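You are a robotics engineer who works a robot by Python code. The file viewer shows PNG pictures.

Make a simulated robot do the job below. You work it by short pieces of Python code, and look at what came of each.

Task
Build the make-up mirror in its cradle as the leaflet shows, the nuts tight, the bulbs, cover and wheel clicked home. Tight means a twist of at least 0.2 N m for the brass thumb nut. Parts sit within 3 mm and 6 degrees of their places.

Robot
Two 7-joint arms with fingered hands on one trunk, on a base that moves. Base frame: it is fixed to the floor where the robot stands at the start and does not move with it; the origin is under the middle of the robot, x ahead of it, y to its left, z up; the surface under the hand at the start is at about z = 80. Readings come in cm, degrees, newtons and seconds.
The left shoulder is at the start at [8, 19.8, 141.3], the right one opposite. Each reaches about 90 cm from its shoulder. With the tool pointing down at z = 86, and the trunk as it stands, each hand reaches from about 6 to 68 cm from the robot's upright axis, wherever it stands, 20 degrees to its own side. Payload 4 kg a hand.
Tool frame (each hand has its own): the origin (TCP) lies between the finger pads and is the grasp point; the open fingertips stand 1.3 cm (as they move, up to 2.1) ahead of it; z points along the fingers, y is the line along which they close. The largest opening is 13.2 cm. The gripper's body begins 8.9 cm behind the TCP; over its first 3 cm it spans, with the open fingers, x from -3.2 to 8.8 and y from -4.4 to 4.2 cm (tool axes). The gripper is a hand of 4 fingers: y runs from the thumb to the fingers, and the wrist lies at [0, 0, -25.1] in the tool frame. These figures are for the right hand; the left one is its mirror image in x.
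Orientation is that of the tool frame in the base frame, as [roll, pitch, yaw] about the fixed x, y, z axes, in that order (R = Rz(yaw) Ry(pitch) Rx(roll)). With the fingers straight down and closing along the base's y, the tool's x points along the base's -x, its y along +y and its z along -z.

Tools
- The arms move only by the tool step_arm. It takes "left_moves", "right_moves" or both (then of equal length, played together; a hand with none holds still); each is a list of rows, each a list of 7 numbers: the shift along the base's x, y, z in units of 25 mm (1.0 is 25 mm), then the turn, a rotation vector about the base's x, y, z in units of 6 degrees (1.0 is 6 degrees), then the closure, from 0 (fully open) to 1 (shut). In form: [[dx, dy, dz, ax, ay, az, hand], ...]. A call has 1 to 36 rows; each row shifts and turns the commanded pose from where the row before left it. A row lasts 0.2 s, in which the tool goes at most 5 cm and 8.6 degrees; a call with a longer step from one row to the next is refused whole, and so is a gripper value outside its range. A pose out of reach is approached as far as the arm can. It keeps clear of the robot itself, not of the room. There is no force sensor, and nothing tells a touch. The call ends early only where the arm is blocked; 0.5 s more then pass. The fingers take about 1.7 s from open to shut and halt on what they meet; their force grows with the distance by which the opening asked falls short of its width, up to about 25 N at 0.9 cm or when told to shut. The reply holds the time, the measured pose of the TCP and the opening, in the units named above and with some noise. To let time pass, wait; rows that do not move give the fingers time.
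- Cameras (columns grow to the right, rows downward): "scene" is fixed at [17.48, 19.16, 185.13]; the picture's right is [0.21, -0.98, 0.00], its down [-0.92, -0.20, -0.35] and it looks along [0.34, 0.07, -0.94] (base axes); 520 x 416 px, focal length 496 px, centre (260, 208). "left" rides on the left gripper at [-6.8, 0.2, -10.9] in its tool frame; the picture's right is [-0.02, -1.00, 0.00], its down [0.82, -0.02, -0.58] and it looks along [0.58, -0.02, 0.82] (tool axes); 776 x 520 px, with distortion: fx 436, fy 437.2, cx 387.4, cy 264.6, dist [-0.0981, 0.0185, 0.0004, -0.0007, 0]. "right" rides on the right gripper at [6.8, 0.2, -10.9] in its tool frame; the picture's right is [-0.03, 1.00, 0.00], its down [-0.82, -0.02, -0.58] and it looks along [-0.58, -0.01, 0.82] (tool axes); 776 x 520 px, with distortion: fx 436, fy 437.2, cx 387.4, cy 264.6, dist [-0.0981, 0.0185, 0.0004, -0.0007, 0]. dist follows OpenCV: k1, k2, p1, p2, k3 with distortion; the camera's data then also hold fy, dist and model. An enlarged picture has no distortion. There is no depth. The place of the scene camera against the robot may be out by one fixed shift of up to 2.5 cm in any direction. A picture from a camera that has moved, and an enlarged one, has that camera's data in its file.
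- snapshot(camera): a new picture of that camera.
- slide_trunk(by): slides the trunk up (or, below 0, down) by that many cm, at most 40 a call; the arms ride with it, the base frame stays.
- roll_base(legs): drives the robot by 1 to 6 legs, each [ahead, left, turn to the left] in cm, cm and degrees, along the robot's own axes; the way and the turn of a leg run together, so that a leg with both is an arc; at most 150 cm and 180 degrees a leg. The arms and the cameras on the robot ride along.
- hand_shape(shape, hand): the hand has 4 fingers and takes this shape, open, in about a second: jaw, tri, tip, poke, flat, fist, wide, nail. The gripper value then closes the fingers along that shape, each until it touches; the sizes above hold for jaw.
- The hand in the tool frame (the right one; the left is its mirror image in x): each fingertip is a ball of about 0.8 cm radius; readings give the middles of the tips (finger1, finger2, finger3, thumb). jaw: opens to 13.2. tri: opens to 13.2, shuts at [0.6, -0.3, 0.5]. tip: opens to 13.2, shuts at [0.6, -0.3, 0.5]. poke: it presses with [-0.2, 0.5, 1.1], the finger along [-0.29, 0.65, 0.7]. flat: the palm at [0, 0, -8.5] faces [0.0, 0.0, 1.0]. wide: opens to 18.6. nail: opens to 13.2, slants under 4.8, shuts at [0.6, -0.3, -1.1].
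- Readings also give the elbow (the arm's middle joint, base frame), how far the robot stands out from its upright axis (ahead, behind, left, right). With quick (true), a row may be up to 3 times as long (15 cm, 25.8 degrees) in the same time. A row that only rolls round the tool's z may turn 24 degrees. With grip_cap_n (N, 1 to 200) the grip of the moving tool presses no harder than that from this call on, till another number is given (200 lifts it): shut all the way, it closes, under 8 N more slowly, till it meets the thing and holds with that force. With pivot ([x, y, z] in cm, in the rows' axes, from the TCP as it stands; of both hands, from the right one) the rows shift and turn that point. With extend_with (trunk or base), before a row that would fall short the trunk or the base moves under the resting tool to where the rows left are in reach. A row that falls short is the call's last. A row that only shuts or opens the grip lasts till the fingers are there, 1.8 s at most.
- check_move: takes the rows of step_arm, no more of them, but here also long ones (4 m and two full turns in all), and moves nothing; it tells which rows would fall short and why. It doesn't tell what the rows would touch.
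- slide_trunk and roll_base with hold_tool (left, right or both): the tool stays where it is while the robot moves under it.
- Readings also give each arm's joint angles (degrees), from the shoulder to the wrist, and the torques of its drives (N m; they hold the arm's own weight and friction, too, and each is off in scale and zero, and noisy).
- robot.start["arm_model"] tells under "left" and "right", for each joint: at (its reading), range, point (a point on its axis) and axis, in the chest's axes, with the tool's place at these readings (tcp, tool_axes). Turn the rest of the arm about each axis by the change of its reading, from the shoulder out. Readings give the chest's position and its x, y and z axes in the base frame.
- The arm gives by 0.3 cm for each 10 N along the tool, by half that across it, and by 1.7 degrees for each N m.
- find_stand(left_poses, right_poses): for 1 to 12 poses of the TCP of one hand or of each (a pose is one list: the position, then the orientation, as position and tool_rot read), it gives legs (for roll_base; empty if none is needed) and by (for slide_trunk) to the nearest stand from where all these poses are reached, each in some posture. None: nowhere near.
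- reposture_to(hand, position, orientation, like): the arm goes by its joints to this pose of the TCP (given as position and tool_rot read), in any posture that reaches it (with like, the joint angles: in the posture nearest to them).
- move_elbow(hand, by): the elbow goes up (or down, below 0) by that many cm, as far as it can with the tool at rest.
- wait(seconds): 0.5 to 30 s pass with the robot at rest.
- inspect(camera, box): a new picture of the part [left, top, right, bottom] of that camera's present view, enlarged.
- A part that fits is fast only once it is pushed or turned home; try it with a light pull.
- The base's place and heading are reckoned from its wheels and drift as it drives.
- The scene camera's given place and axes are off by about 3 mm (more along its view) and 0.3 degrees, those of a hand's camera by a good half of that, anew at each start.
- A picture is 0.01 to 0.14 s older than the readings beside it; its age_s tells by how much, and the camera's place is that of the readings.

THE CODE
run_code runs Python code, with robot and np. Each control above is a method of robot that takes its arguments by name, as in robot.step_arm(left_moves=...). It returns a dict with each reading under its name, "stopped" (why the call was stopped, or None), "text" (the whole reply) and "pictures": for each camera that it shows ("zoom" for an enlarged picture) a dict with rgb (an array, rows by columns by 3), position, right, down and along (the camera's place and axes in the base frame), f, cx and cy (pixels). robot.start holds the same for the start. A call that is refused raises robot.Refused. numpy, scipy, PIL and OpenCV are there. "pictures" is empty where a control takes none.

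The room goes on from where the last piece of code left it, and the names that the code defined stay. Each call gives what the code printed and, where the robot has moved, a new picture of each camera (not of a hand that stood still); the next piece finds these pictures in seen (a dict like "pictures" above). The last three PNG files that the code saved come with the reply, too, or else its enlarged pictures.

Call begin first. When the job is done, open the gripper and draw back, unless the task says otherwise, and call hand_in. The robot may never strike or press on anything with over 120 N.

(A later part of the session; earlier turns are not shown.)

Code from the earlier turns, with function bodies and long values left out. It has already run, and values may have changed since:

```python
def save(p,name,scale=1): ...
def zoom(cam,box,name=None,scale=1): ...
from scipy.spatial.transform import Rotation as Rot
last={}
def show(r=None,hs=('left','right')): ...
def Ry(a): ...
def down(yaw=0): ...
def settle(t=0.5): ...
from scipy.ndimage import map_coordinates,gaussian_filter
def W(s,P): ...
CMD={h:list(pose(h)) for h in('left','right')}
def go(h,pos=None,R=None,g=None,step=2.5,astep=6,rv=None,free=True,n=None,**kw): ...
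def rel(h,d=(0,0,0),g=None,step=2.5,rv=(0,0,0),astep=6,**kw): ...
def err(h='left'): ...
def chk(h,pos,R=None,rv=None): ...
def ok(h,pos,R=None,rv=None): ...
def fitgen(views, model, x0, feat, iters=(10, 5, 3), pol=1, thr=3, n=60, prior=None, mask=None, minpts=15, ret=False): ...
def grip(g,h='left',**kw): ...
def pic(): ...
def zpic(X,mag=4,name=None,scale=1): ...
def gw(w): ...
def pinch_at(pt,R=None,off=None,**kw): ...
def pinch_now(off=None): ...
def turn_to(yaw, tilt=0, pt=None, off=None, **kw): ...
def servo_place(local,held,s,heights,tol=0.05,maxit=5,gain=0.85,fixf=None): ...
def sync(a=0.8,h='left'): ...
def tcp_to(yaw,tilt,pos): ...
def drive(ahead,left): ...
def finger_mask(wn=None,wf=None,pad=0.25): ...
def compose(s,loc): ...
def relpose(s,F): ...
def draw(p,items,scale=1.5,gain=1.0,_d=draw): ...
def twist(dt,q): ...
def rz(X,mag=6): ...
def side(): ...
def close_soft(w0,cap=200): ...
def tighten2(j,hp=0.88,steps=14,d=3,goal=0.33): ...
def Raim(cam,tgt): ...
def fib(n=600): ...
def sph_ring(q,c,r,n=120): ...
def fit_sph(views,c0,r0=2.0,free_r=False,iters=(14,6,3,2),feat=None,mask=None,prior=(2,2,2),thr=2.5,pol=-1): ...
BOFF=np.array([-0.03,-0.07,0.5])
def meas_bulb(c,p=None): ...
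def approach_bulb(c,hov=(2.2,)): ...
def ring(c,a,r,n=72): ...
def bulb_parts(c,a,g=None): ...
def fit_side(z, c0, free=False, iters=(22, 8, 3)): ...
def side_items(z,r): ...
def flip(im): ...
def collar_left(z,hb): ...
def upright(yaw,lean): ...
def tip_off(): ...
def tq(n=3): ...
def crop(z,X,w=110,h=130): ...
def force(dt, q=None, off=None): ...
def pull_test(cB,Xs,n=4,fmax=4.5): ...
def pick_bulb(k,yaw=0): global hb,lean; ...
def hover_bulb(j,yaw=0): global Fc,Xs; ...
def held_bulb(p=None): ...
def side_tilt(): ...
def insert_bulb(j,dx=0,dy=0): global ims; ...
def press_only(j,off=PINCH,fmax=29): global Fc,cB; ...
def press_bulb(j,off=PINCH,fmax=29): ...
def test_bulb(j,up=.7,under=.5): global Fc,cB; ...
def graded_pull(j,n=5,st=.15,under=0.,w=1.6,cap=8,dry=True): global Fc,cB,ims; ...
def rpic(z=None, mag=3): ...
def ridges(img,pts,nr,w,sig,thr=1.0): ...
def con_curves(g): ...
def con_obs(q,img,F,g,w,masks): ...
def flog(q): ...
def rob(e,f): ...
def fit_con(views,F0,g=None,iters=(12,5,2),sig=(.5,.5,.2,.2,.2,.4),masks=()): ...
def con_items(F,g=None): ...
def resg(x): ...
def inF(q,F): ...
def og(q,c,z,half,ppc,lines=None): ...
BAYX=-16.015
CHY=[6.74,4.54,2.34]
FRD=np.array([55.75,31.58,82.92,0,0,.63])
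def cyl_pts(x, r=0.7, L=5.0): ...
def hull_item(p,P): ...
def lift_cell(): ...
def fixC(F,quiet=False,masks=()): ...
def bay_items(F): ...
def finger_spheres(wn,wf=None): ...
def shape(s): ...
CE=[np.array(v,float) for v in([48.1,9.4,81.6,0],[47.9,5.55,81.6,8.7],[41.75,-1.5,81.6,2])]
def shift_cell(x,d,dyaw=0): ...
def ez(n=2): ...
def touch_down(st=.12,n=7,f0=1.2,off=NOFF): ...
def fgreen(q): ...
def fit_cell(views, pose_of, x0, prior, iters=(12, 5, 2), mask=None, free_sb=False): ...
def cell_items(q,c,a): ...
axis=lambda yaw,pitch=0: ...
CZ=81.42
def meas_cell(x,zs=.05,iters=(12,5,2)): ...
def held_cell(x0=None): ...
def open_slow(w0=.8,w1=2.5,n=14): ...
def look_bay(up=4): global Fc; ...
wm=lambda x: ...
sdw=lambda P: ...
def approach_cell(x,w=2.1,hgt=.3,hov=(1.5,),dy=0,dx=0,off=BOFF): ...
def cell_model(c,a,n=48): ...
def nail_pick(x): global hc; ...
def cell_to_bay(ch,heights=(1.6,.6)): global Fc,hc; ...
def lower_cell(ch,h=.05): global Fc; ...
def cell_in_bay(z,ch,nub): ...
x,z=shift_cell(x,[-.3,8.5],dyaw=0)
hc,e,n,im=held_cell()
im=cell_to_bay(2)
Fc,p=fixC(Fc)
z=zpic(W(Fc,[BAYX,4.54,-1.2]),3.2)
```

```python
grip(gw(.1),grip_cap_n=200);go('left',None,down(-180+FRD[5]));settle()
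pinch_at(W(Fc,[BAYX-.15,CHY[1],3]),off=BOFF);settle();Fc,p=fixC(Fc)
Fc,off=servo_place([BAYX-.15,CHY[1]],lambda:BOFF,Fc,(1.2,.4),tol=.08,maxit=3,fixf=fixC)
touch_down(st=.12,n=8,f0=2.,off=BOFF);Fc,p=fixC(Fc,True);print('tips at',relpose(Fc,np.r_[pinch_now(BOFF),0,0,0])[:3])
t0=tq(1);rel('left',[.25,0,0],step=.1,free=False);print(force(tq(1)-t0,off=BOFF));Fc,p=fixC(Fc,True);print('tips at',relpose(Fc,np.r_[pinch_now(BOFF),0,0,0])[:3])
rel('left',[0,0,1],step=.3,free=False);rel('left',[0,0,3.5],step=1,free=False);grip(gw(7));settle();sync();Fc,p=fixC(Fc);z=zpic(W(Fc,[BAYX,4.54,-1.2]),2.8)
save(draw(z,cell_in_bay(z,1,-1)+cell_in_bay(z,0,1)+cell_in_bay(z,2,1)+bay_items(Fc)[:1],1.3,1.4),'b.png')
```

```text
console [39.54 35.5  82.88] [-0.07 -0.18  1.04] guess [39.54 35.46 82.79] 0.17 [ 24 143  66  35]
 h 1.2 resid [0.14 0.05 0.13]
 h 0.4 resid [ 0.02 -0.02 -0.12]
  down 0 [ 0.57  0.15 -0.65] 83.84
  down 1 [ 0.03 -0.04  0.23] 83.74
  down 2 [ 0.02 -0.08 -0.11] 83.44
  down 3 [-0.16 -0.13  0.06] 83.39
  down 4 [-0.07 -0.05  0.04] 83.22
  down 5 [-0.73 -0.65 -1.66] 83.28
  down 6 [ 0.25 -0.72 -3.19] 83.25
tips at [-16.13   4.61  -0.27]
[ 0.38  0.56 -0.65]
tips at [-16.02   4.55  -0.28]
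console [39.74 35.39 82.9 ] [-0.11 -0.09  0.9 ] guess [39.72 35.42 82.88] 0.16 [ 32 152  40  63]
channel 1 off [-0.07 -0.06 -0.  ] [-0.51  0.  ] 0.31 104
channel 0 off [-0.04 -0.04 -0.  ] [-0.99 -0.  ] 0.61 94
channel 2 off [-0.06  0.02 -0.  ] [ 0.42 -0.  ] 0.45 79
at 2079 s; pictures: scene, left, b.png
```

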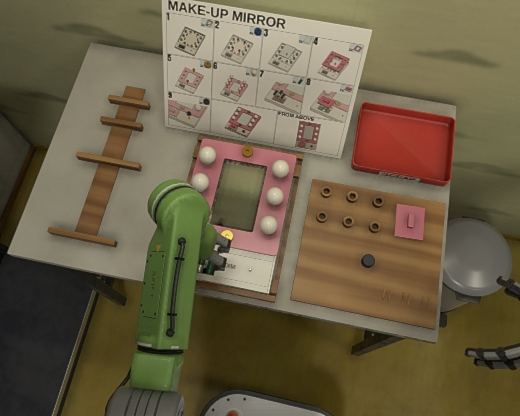

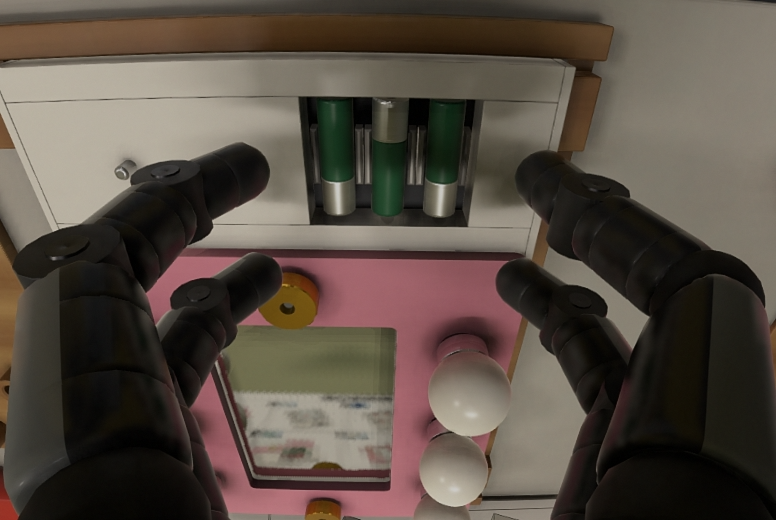

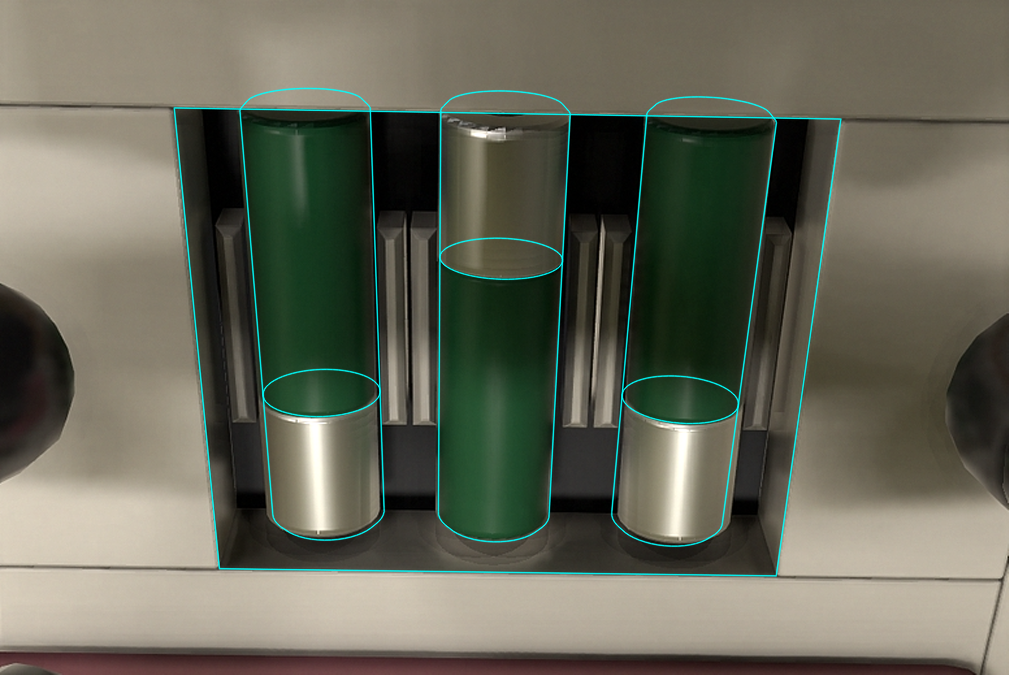

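```python
go('left',[41,34,97]);grip(0);go('left',[52,30,100],Ry(-25)@down(-180));settle(.8);p=pic();show(hs=('left',))
save(flip(p),'a.png',1.3)
```

```text
left [52.08, 29.86, 99.89] [-179.8, -24.7, -0.2] w 13.15 q [-2.1, -16.7, 69.8, 63.4, 35.4, -111.9, -51.6]
t 2083.9 stopped None
at 2084 s; pictures: scene, left, a.png
```

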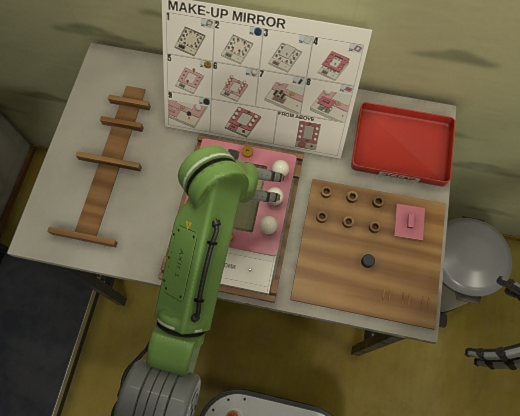

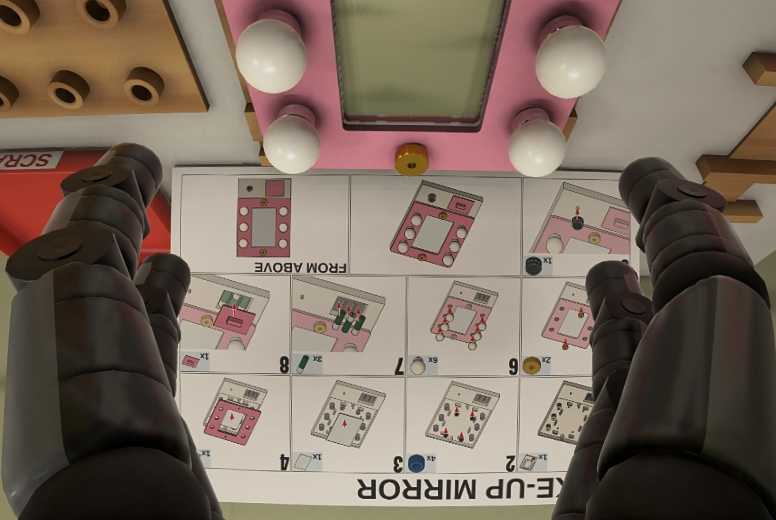

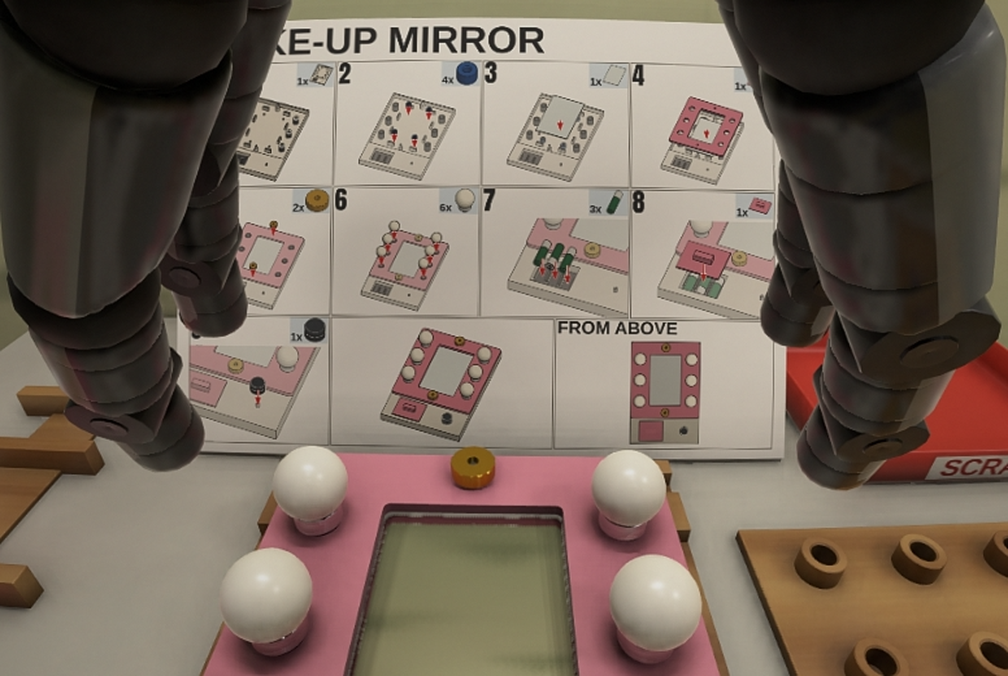

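```python
a=flip(zoom('left',[172,270,410,378]));b=flip(zoom('left',[510,175,650,280]));c=flip(zoom('left',[215,172,330,262]))
save(a,'a.png',1.8);save(b,'b.png',1.3);save(c,'c.png',1.1)
```

```text
at 2084 s; pictures: a.png, b.png, c.png
```

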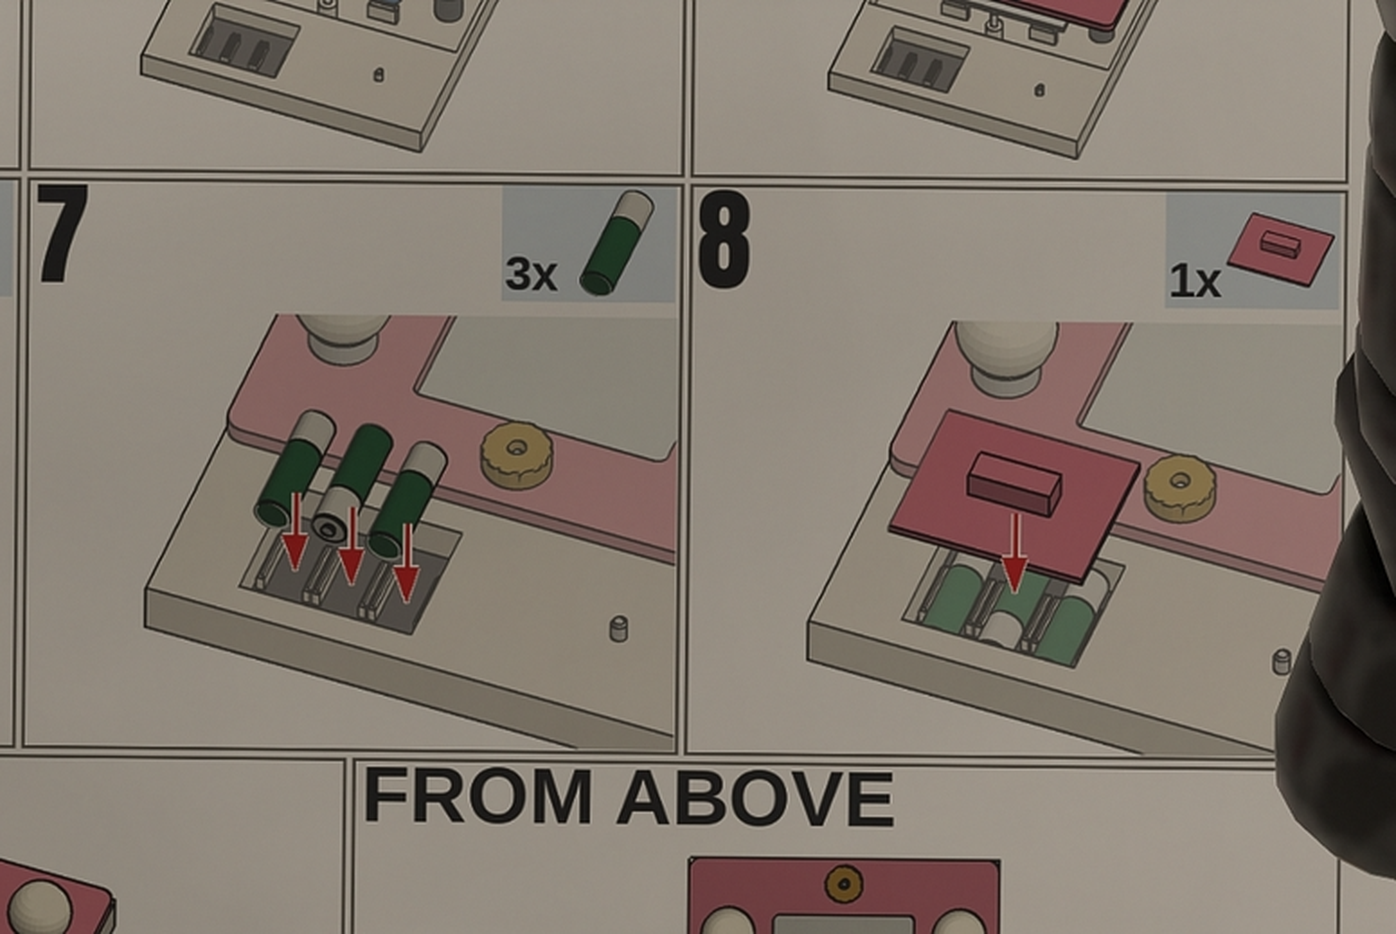

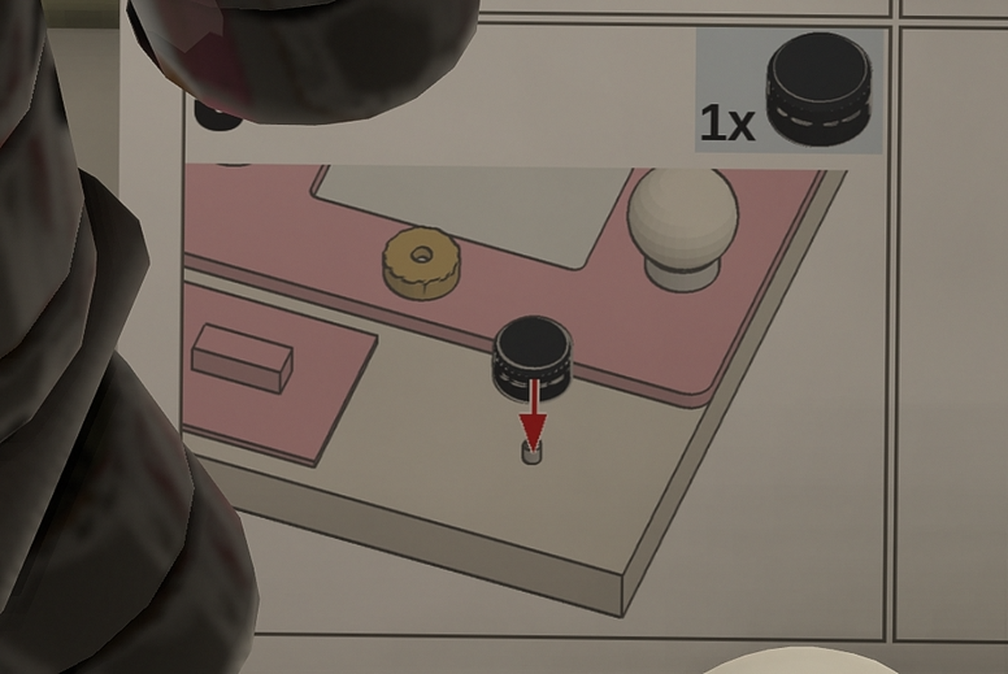

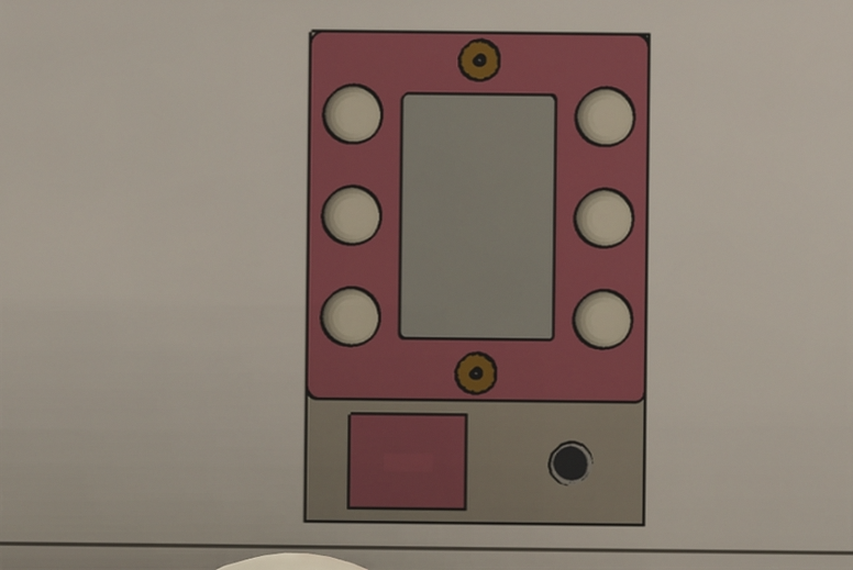

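```python
go('left',[46,18,98],down(-180));settle()
drive(10,-6)
tcp_to(-180,0,[56.5,-6.5,92]);settle(.7);show()
def rview(f):
    e=np.mean([(settle(.5),err()[0])[1] for i in range(3)],0);q=f();q['position']=q['position']+e;q['cmd']=(q['cmd'][0]+e,q['cmd'][1]);return q
cv0=np.array([57.7,-6.8,81.3])
vA=rview(lambda:zpic(cv0,2.3))
tcp_to(-90,0,[57.5,-7,89]);vB=rview(lambda:zpic(cv0,2.));
tcp_to(-10,0,[57.5,-7,88]);vC=rview(lambda:zpic(cv0,2.));show(hs=('left',))
save(np.vstack([np.hstack([vA['rgb'],vB['rgb']]),np.hstack([vC['rgb'],flip(rz(cv0,4))[:vC['rgb'].shape[0]] if True else 0])]) if vA['rgb'].shape==vB['rgb'].shape==vC['rgb'].shape==(519,776,3) else np.hstack([v['rgb'][:515] for v in(vA,vB,vC)]),'a.png')
save(flip(rz(cv0,3.5)),'b.png',1.3)
```

```text
None [3.78, 5.61, -0.3] [3.97, 5.65, 135.78]
left [56.69, -6.61, 92.05] [-179.9, 0.1, -0.1] w 13.15 q [-35.3, 24.9, 47.9, 20.7, 37.9, -114.6, -16.6]
right [47.79, -26.59, 92.55] [-179.9, 41.9, -108.7] w 13.2 q [42.8, -14.8, 64.2, 47.5, 163.8, 144.1, -71.0]
t 2092.2 stopped None
left [57.64, -6.93, 87.95] [179.8, -0.3, 169.8] w 13.15 q [-35.1, 33.7, 45.2, 1.1, 28.9, -96.0, 144.2]
t 2101.9 stopped None
at 2102 s; pictures: scene, right, left, a.png, b.png
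```

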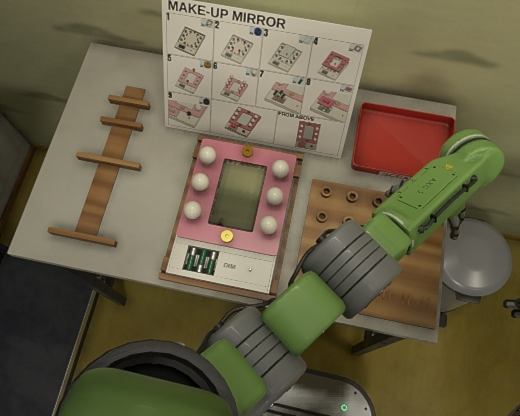

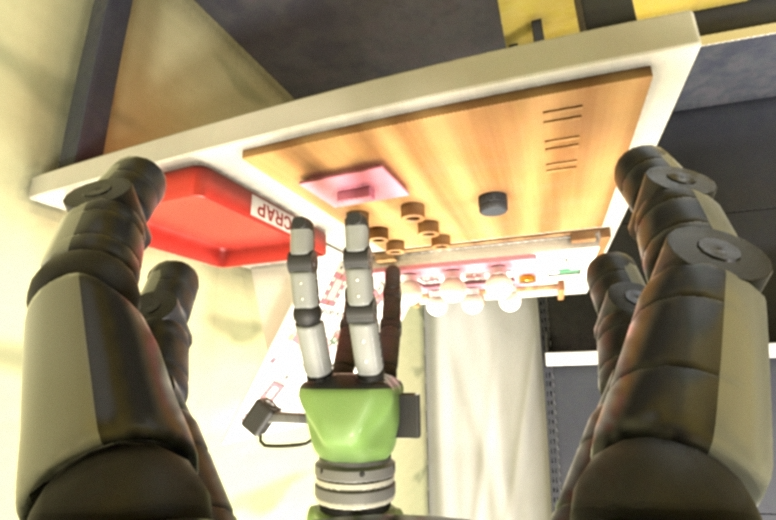

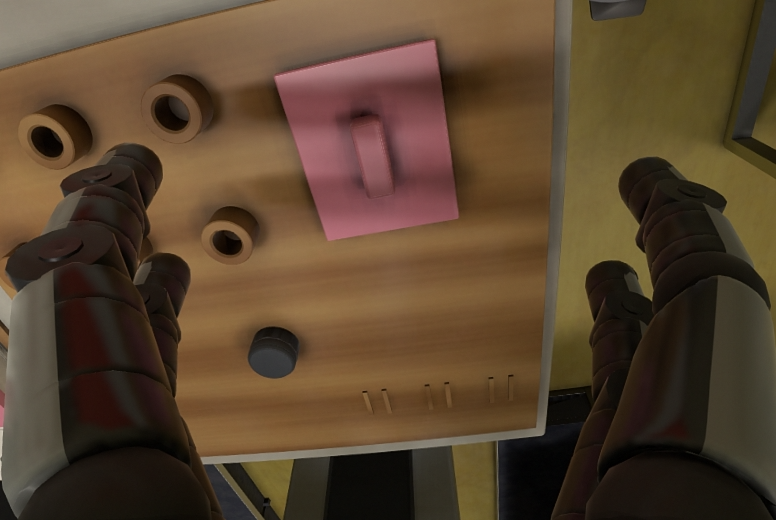

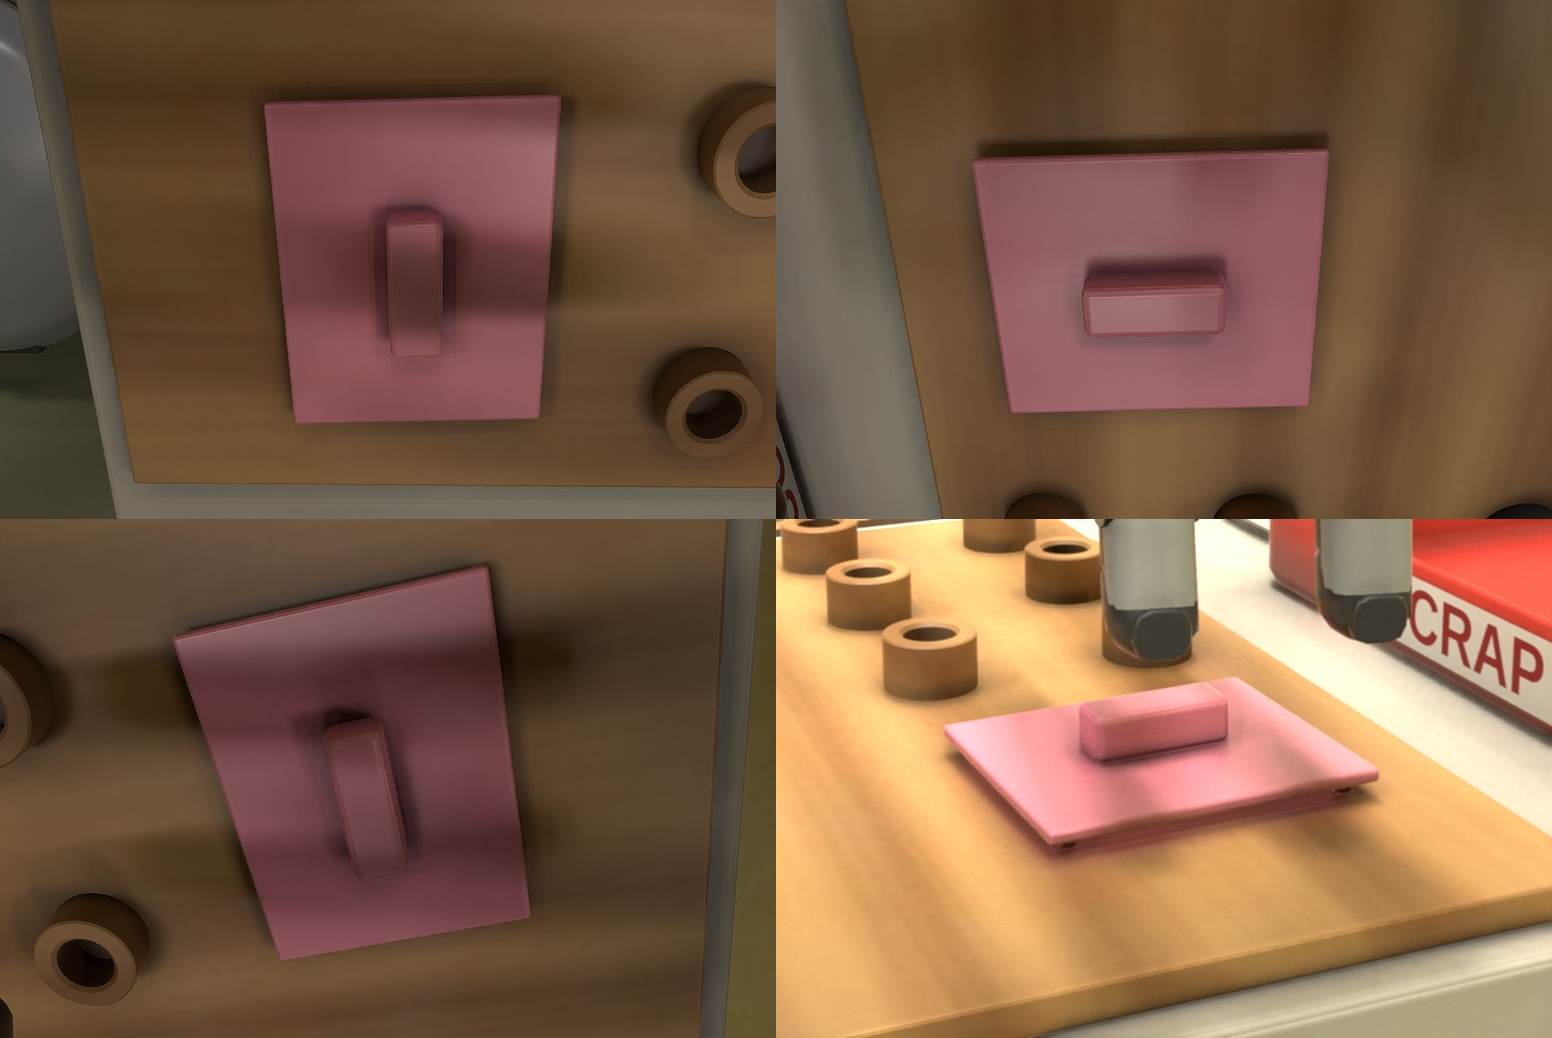

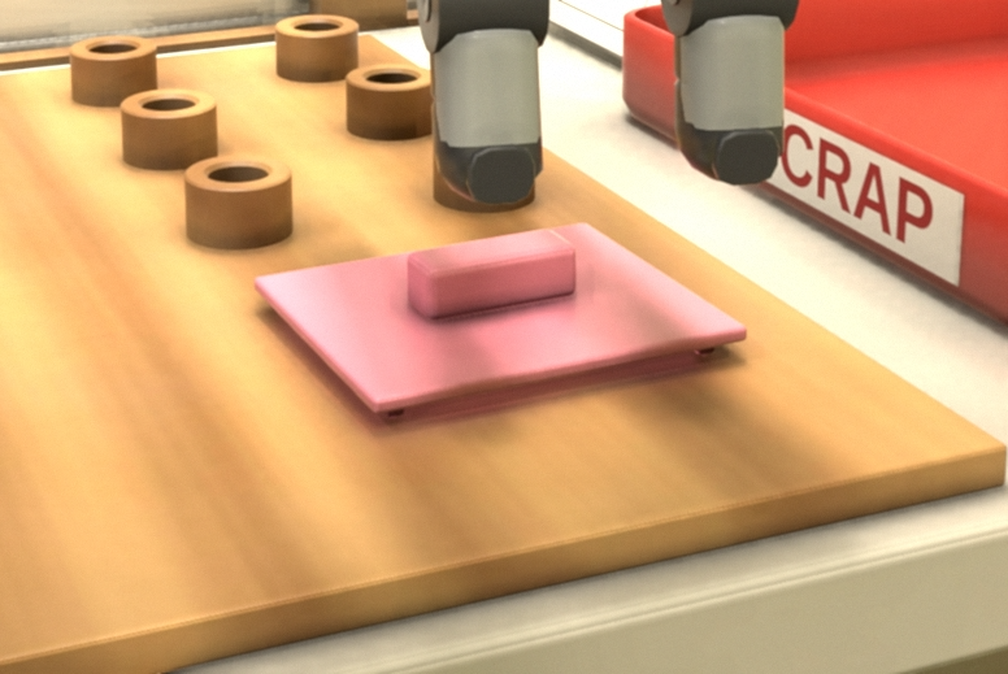

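```python
def fpk(q):
    a=gaussian_filter(q['rgb'].astype(float),(.7,.7,0));return np.log((a[...,2]+10)/(a[...,1]+10))*120+np.log((a[...,0]+10)/(a[...,1]+10))*60
def rect_pts(L,Wd,zs,n=14):
    t=np.linspace(-1,1,n);o=np.ones(n);Q=np.vstack([np.c_[t,o],np.c_[t,-o],np.c_[o,t],np.c_[-o,t]])*[L/2,Wd/2]
    return np.vstack([np.c_[Q,np.full(len(Q),z)] for z in zs])
def plate(s,L,Wd,t=.2): return W(s,rect_pts(L,Wd,(-.03,-t+.03)))
o=fitgen([vA,vB,vC],lambda x:[plate(np.r_[x[:3],0,0,x[3]],x[4],x[5])],np.array([57.7,-6.9,81.3,0,7.6,6.2]),fpk,iters=(25,10,4,2),pol=-1,n=160,ret=True);print(o)
CV=o[0];sC=np.r_[CV[:3],0,0,CV[3]]
def handle_items(s,l=3.2,w=1.2,h=1.0):
    return [('poly',W(s,[[l/2,w/2,z],[l/2,-w/2,z],[-l/2,-w/2,z],[-l/2,w/2,z]]),1) for z in(0,h)]
out=[]
for v in(vA,vB,vC):
    o1=fitgen([v],lambda x:[plate(np.r_[x[:3],0,0,x[3]],CV[4],CV[5])],CV[:4],fpk,iters=(6,2),pol=-1,n=160,ret=True);print(o1);s=np.r_[o1[0][:3],0,0,o1[0][3]]
    out.append(draw(v,[hull_item(v,plate(s,CV[4],CV[5]))]+handle_items(s),1.,1.3)[:,130:650])
save(np.hstack(out),'a.png')
```

```text
(array([57.99, -6.29, 81.56,  2.67,  7.64,  6.24]), 0.19, 348)
(array([57.98, -6.29, 81.57,  2.7 ]), 0.1, 158)
(array([57.98, -6.17, 81.57,  2.82]), 0.1, 159)
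(array([57.96, -6.33, 81.53,  2.83]), 0.24, 159)
at 2102 s; pictures: a.png
```

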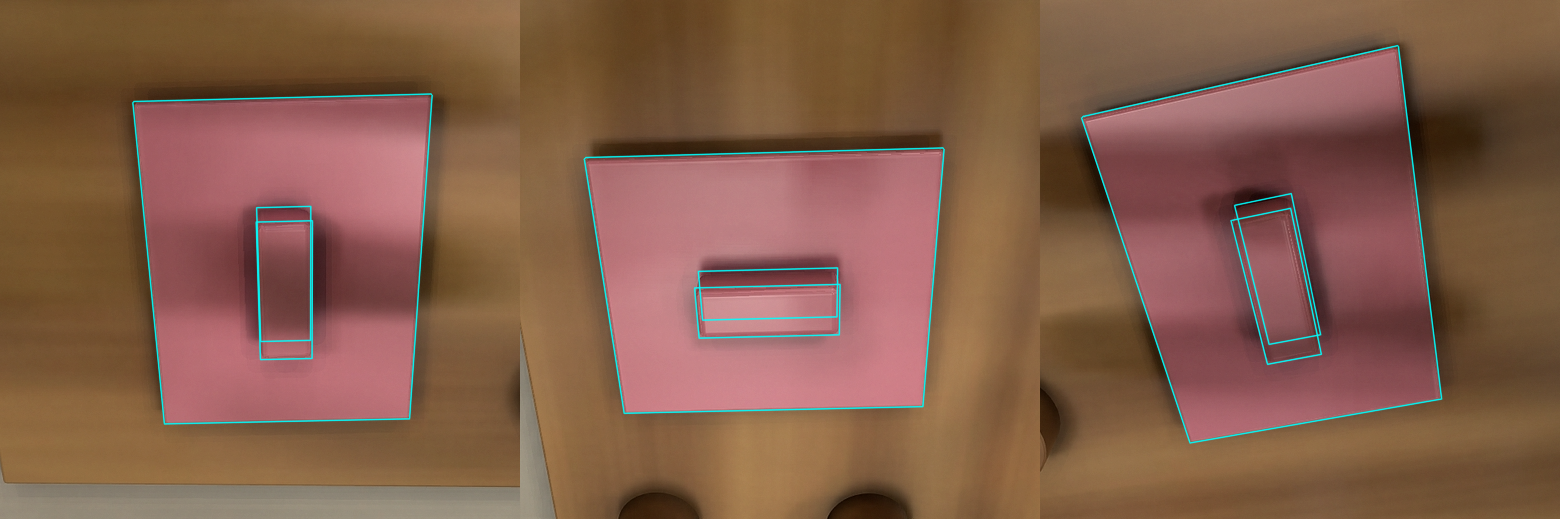

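```python
CVL,CVW=7.64,6.24
def meas_cover(s,sig=(1,1,.3,.3,.3,3),iters=(10,4,2),mag=1.5):
    z=zpic(s[:3],mag)
    o,e,n=fitgen([z],lambda x:[plate(x,CVL,CVW)],s,fpk,iters=iters,pol=-1,n=220,prior=sig,mask=finger_mask(pad=.15),ret=True)
    return o,e,n,z
COFF=np.array([0,-.03,-.38])   # plate top under the nails
go('left',[57.7,-6.5,89]);shape('nail');grip(gw(2.3));s=sC.copy()
turn_to(s[5]-180,0,s[:3]+[0,0,5],off=COFF);settle()
for hv in(2.5,1.4,.35,.35,.35):
    d=s[:3]+[0,0,hv]-pinch_now(COFF)
    if hv==.35 and np.abs(d).max()<.08: break
    turn_to(s[5]-180,0,s[:3]+[0,0,hv],off=COFF,step=.6);settle()
    s,e,n,z=meas_cover(np.r_[s[:3],0,0,s[5]]);print(hv,s,e,n,'resid',s[:3]+[0,0,hv]-pinch_now(COFF))
touch_down(n=7,f0=1.5,off=COFF);s,e,n,z=meas_cover(np.r_[s[:3],0,0,s[5]]);print((s[:3]-CMD['left'][0])@CMD['left'][1],s[3:],e,n)
save(draw(z,[hull_item(z,plate(s,CVL,CVW))],1.2,1.3),'a.png');save(flip(rz(s[:3]+[0,0,1],4)),'b.png')
```

```text
2.5 [57.76 -6.22 81.67 -0.01 -0.22  2.53] 0.1 145 resid [-0.23  0.07  0.11]
1.4 [57.71 -6.38 81.74  0.01 -0.24  2.43] 0.12 134 resid [-0.05 -0.15  0.07]
0.35 [57.8  -6.27 81.71  0.07 -0.28  2.8 ] 0.1 130 resid [ 0.09  0.11 -0.03]
0.35 [57.8  -6.24 81.79  0.06 -0.37  2.7 ] 0.09 129 resid [0.   0.03 0.08]
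  down 0 [0.09 0.05 0.2 ] 81.48
  down 1 [ 0.12 -0.08 -0.2 ] 81.27
  down 2 [ 0.08 -0.23 -0.71] 81.09
  down 3 [ 0.11 -0.16 -1.27] 81.11
  down 4 [ 0.22  0.45 -2.59] 81.09
[ 0.08  0.02 -0.39] [ 0.02 -0.09  2.59] 0.11 48
at 2123 s; pictures: scene, left, a.png, b.png
```

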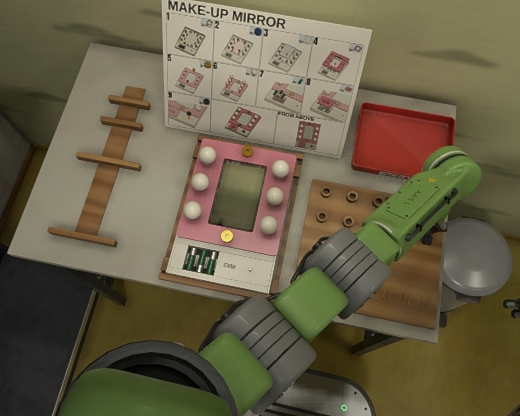

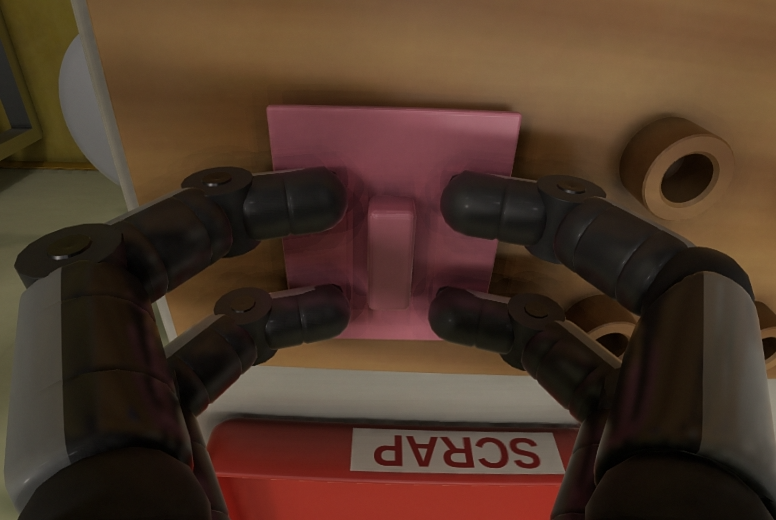

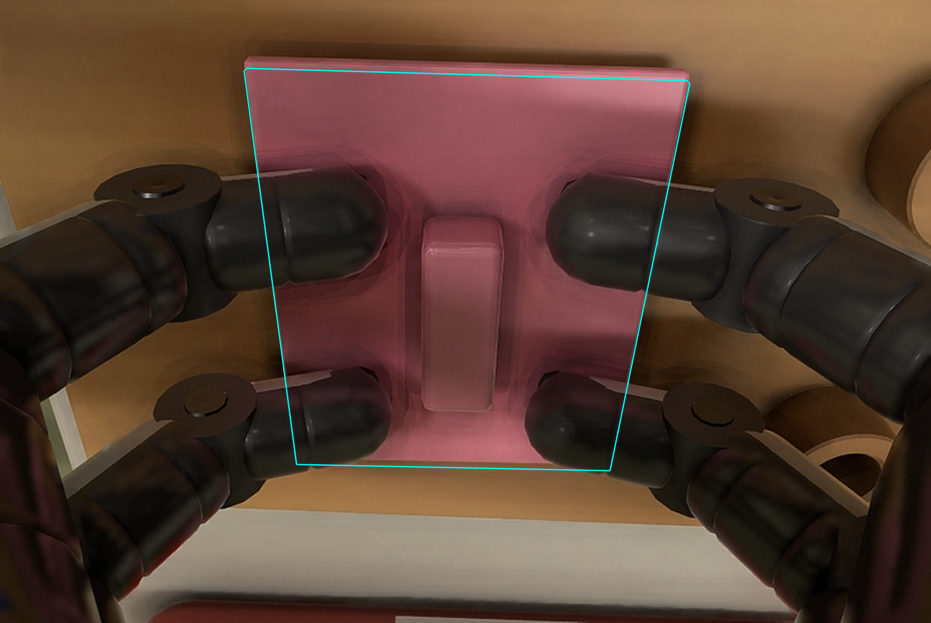

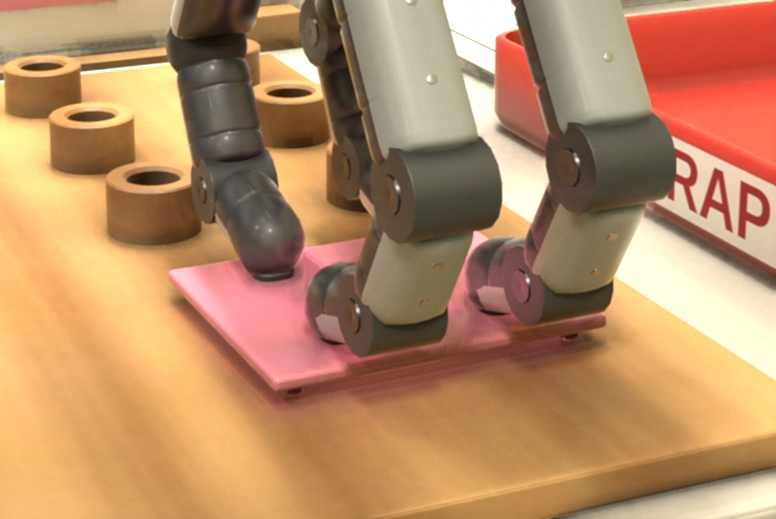

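```python
s,e,n,z=meas_cover(np.r_[s[:3],0,0,s[5]],iters=(22,9,3,2));t=(s[:3]-CMD['left'][0])@CMD['left'][1];print(t,s[3:],e,n)
if abs(t[0])>.08:
    rel('left',[0,0,.4],step=.3,free=False);rel('left',CMD['left'][1]@[t[0],0,0],free=False);rel('left',[0,0,-.4],step=.2,free=False);settle()
    s,e,n,z=meas_cover(np.r_[s[:3],0,0,s[5]],iters=(22,9,3,2));t=(s[:3]-CMD['left'][0])@CMD['left'][1];print(t,s[3:],e,n)
rel('left',[0,0,.06],free=False);grip(1.0,grip_cap_n=6);settle(1.8);print(last['left_grip_width'],last['left_fingertips'])
rel('left',[0,0,1.2],step=.6,free=False);settle(.5)
def held_cover(h0=None):
    # pose of the plate's top in the tool frame, with the plate's own z up
    P,R=CMD['left'];Rf=R@np.diag([1,-1,-1.]);T=np.r_[P,Rot.from_matrix(Rf).as_euler('xyz',degrees=True)]
    h0=np.array([0,0,.38,0,0,0]) if h0 is None else h0
    z=zpic(W(T,h0[:3]),1.5)
    o,e,n=fitgen([z],lambda x:[plate(compose(T,x),CVL,CVW)],h0,fpk,iters=(20,8,3,2),pol=-1,n=260,prior=(.5,.5,.2,1,1,3),mask=finger_mask(pad=.12),ret=True)
    return o,e,n,draw(z,[hull_item(z,plate(compose(T,o),CVL,CVW))],1.2,1.3)
for k in range(3):
    hv_,e,n,im=held_cover();print(hv_,e,n,last['left_grip_width'],last['left_fingertips']);settle(2.5)
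save(im,'a.png');save(flip(rz(s[:3]+[0,0,2],4)),'b.png')
```

```text
[-0.09  0.02 -0.4 ] [ 0.04 -0.27  2.61] 0.09 131
[ 0.06 -0.05 -0.4 ] [ 0.09 -0.28  2.61] 0.09 137
0.89 [[-1.74, 1.16, -1.22], [1.89, 1.14, -1.2], [1.77, -1.14, -1.07], [-1.86, -1.21, -1.2]]
[ 0.06  0.09  0.45 -0.02 -0.2  -0.3 ] 0.12 145 0.89 [[-1.74, 1.16, -1.22], [1.89, 1.14, -1.2], [1.77, -1.14, -1.07], [-1.82, -1.24, -1.1]]
[ 0.06  0.09  0.45  0.   -0.2  -0.29] 0.1 145 0.89 [[-1.74, 1.16, -1.22], [1.89, 1.14, -1.2], [1.77, -1.14, -1.07], [-1.82, -1.24, -1.1]]
[ 0.06  0.09  0.45 -0.02 -0.21 -0.29] 0.12 143 0.89 [[-1.74, 1.16, -1.22], [1.89, 1.14, -1.2], [1.77, -1.14, -1.07], [-1.82, -1.24, -1.1]]
at 2137 s; pictures: scene, left, a.png, b.png
```

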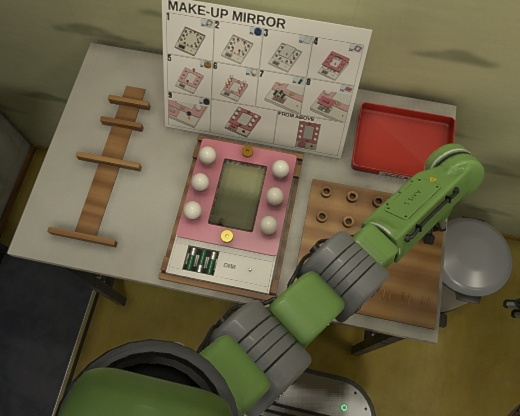

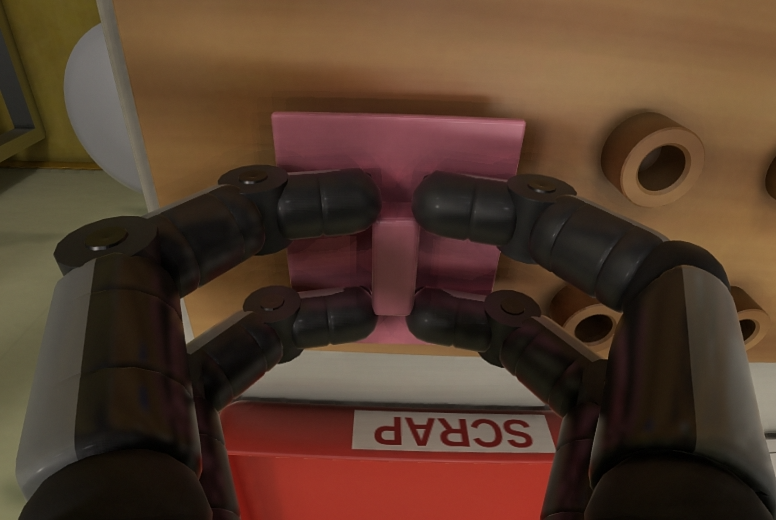

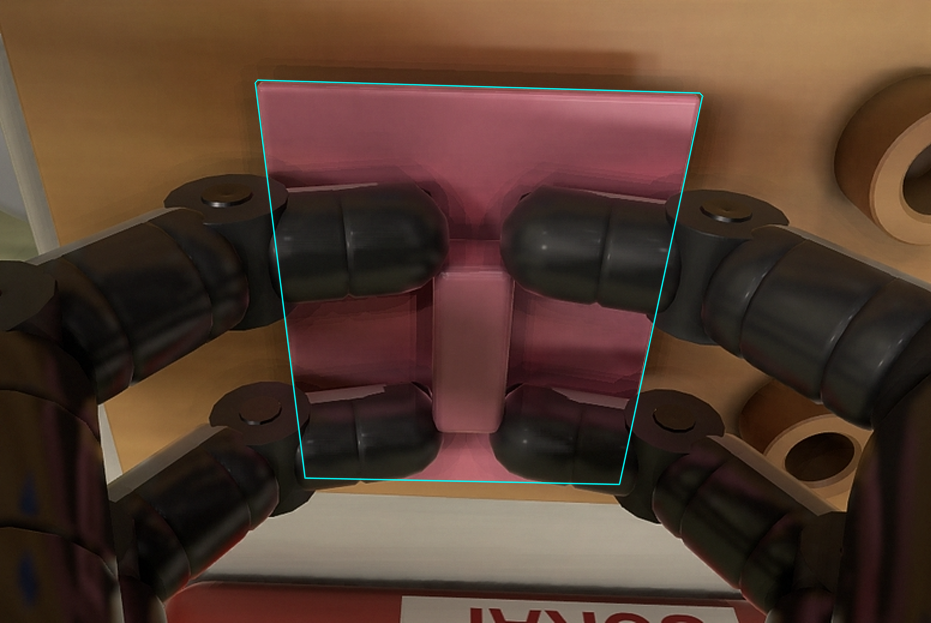

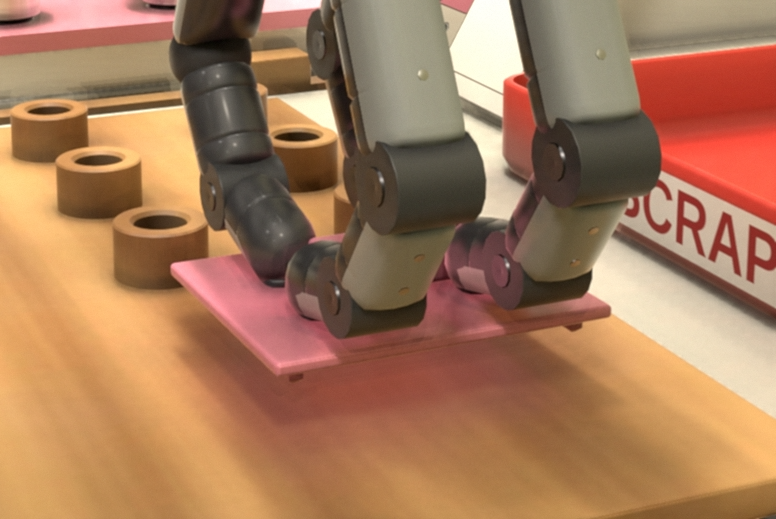

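```python
pinch_at([54,-5,86],off=COFF,step=1);pinch_at([50,-2,90],off=COFF,step=1)
P,R=Raim(np.array([44,-38,86.]),[50,-2,90]);print(P,chk('right',P,R))
if ok('right',P,R): go('right',P,R)
settle(.8);za=rz(pinch_now(COFF)-[0,0,.5],4.5)
turn_to(-95,0,off=COFF);settle(.7);zb=rz(pinch_now(COFF)-[0,0,.5],4.5)
save(np.vstack([flip(za)[120:400],flip(zb)[120:400]]),'a.png',1.7);print(held_cover()[:3]);show()
```

```text
[ 46.31 -25.38  86.67] every row is in reach
right fingertips at the last pose, as now bent (base frame): [[39.0, -24.6, 84.8], [39.3, -22.8, 88.0], [53.9, -25.3, 88.0], [53.6, -27.0, 84.8]]
(array([ 0.1 ,  0.1 ,  0.4 ,  0.31, -0.49, -0.55]), 0.19, 146)
left [50.27, -1.91, 89.61] [180.0, -0.2, 84.9] w 0.89 q [-35.4, -2.6, 73.5, 22.1, 37.3, -113.7, 68.0]
right [46.41, -25.48, 86.59] [-180.0, 61.0, -99.3] w 13.2 q [46.6, 8.7, 30.9, 39.0, 164.8, 154.1, -96.1]
t 2146.6 stopped None
at 2147 s; pictures: scene, right, left, a.png
```

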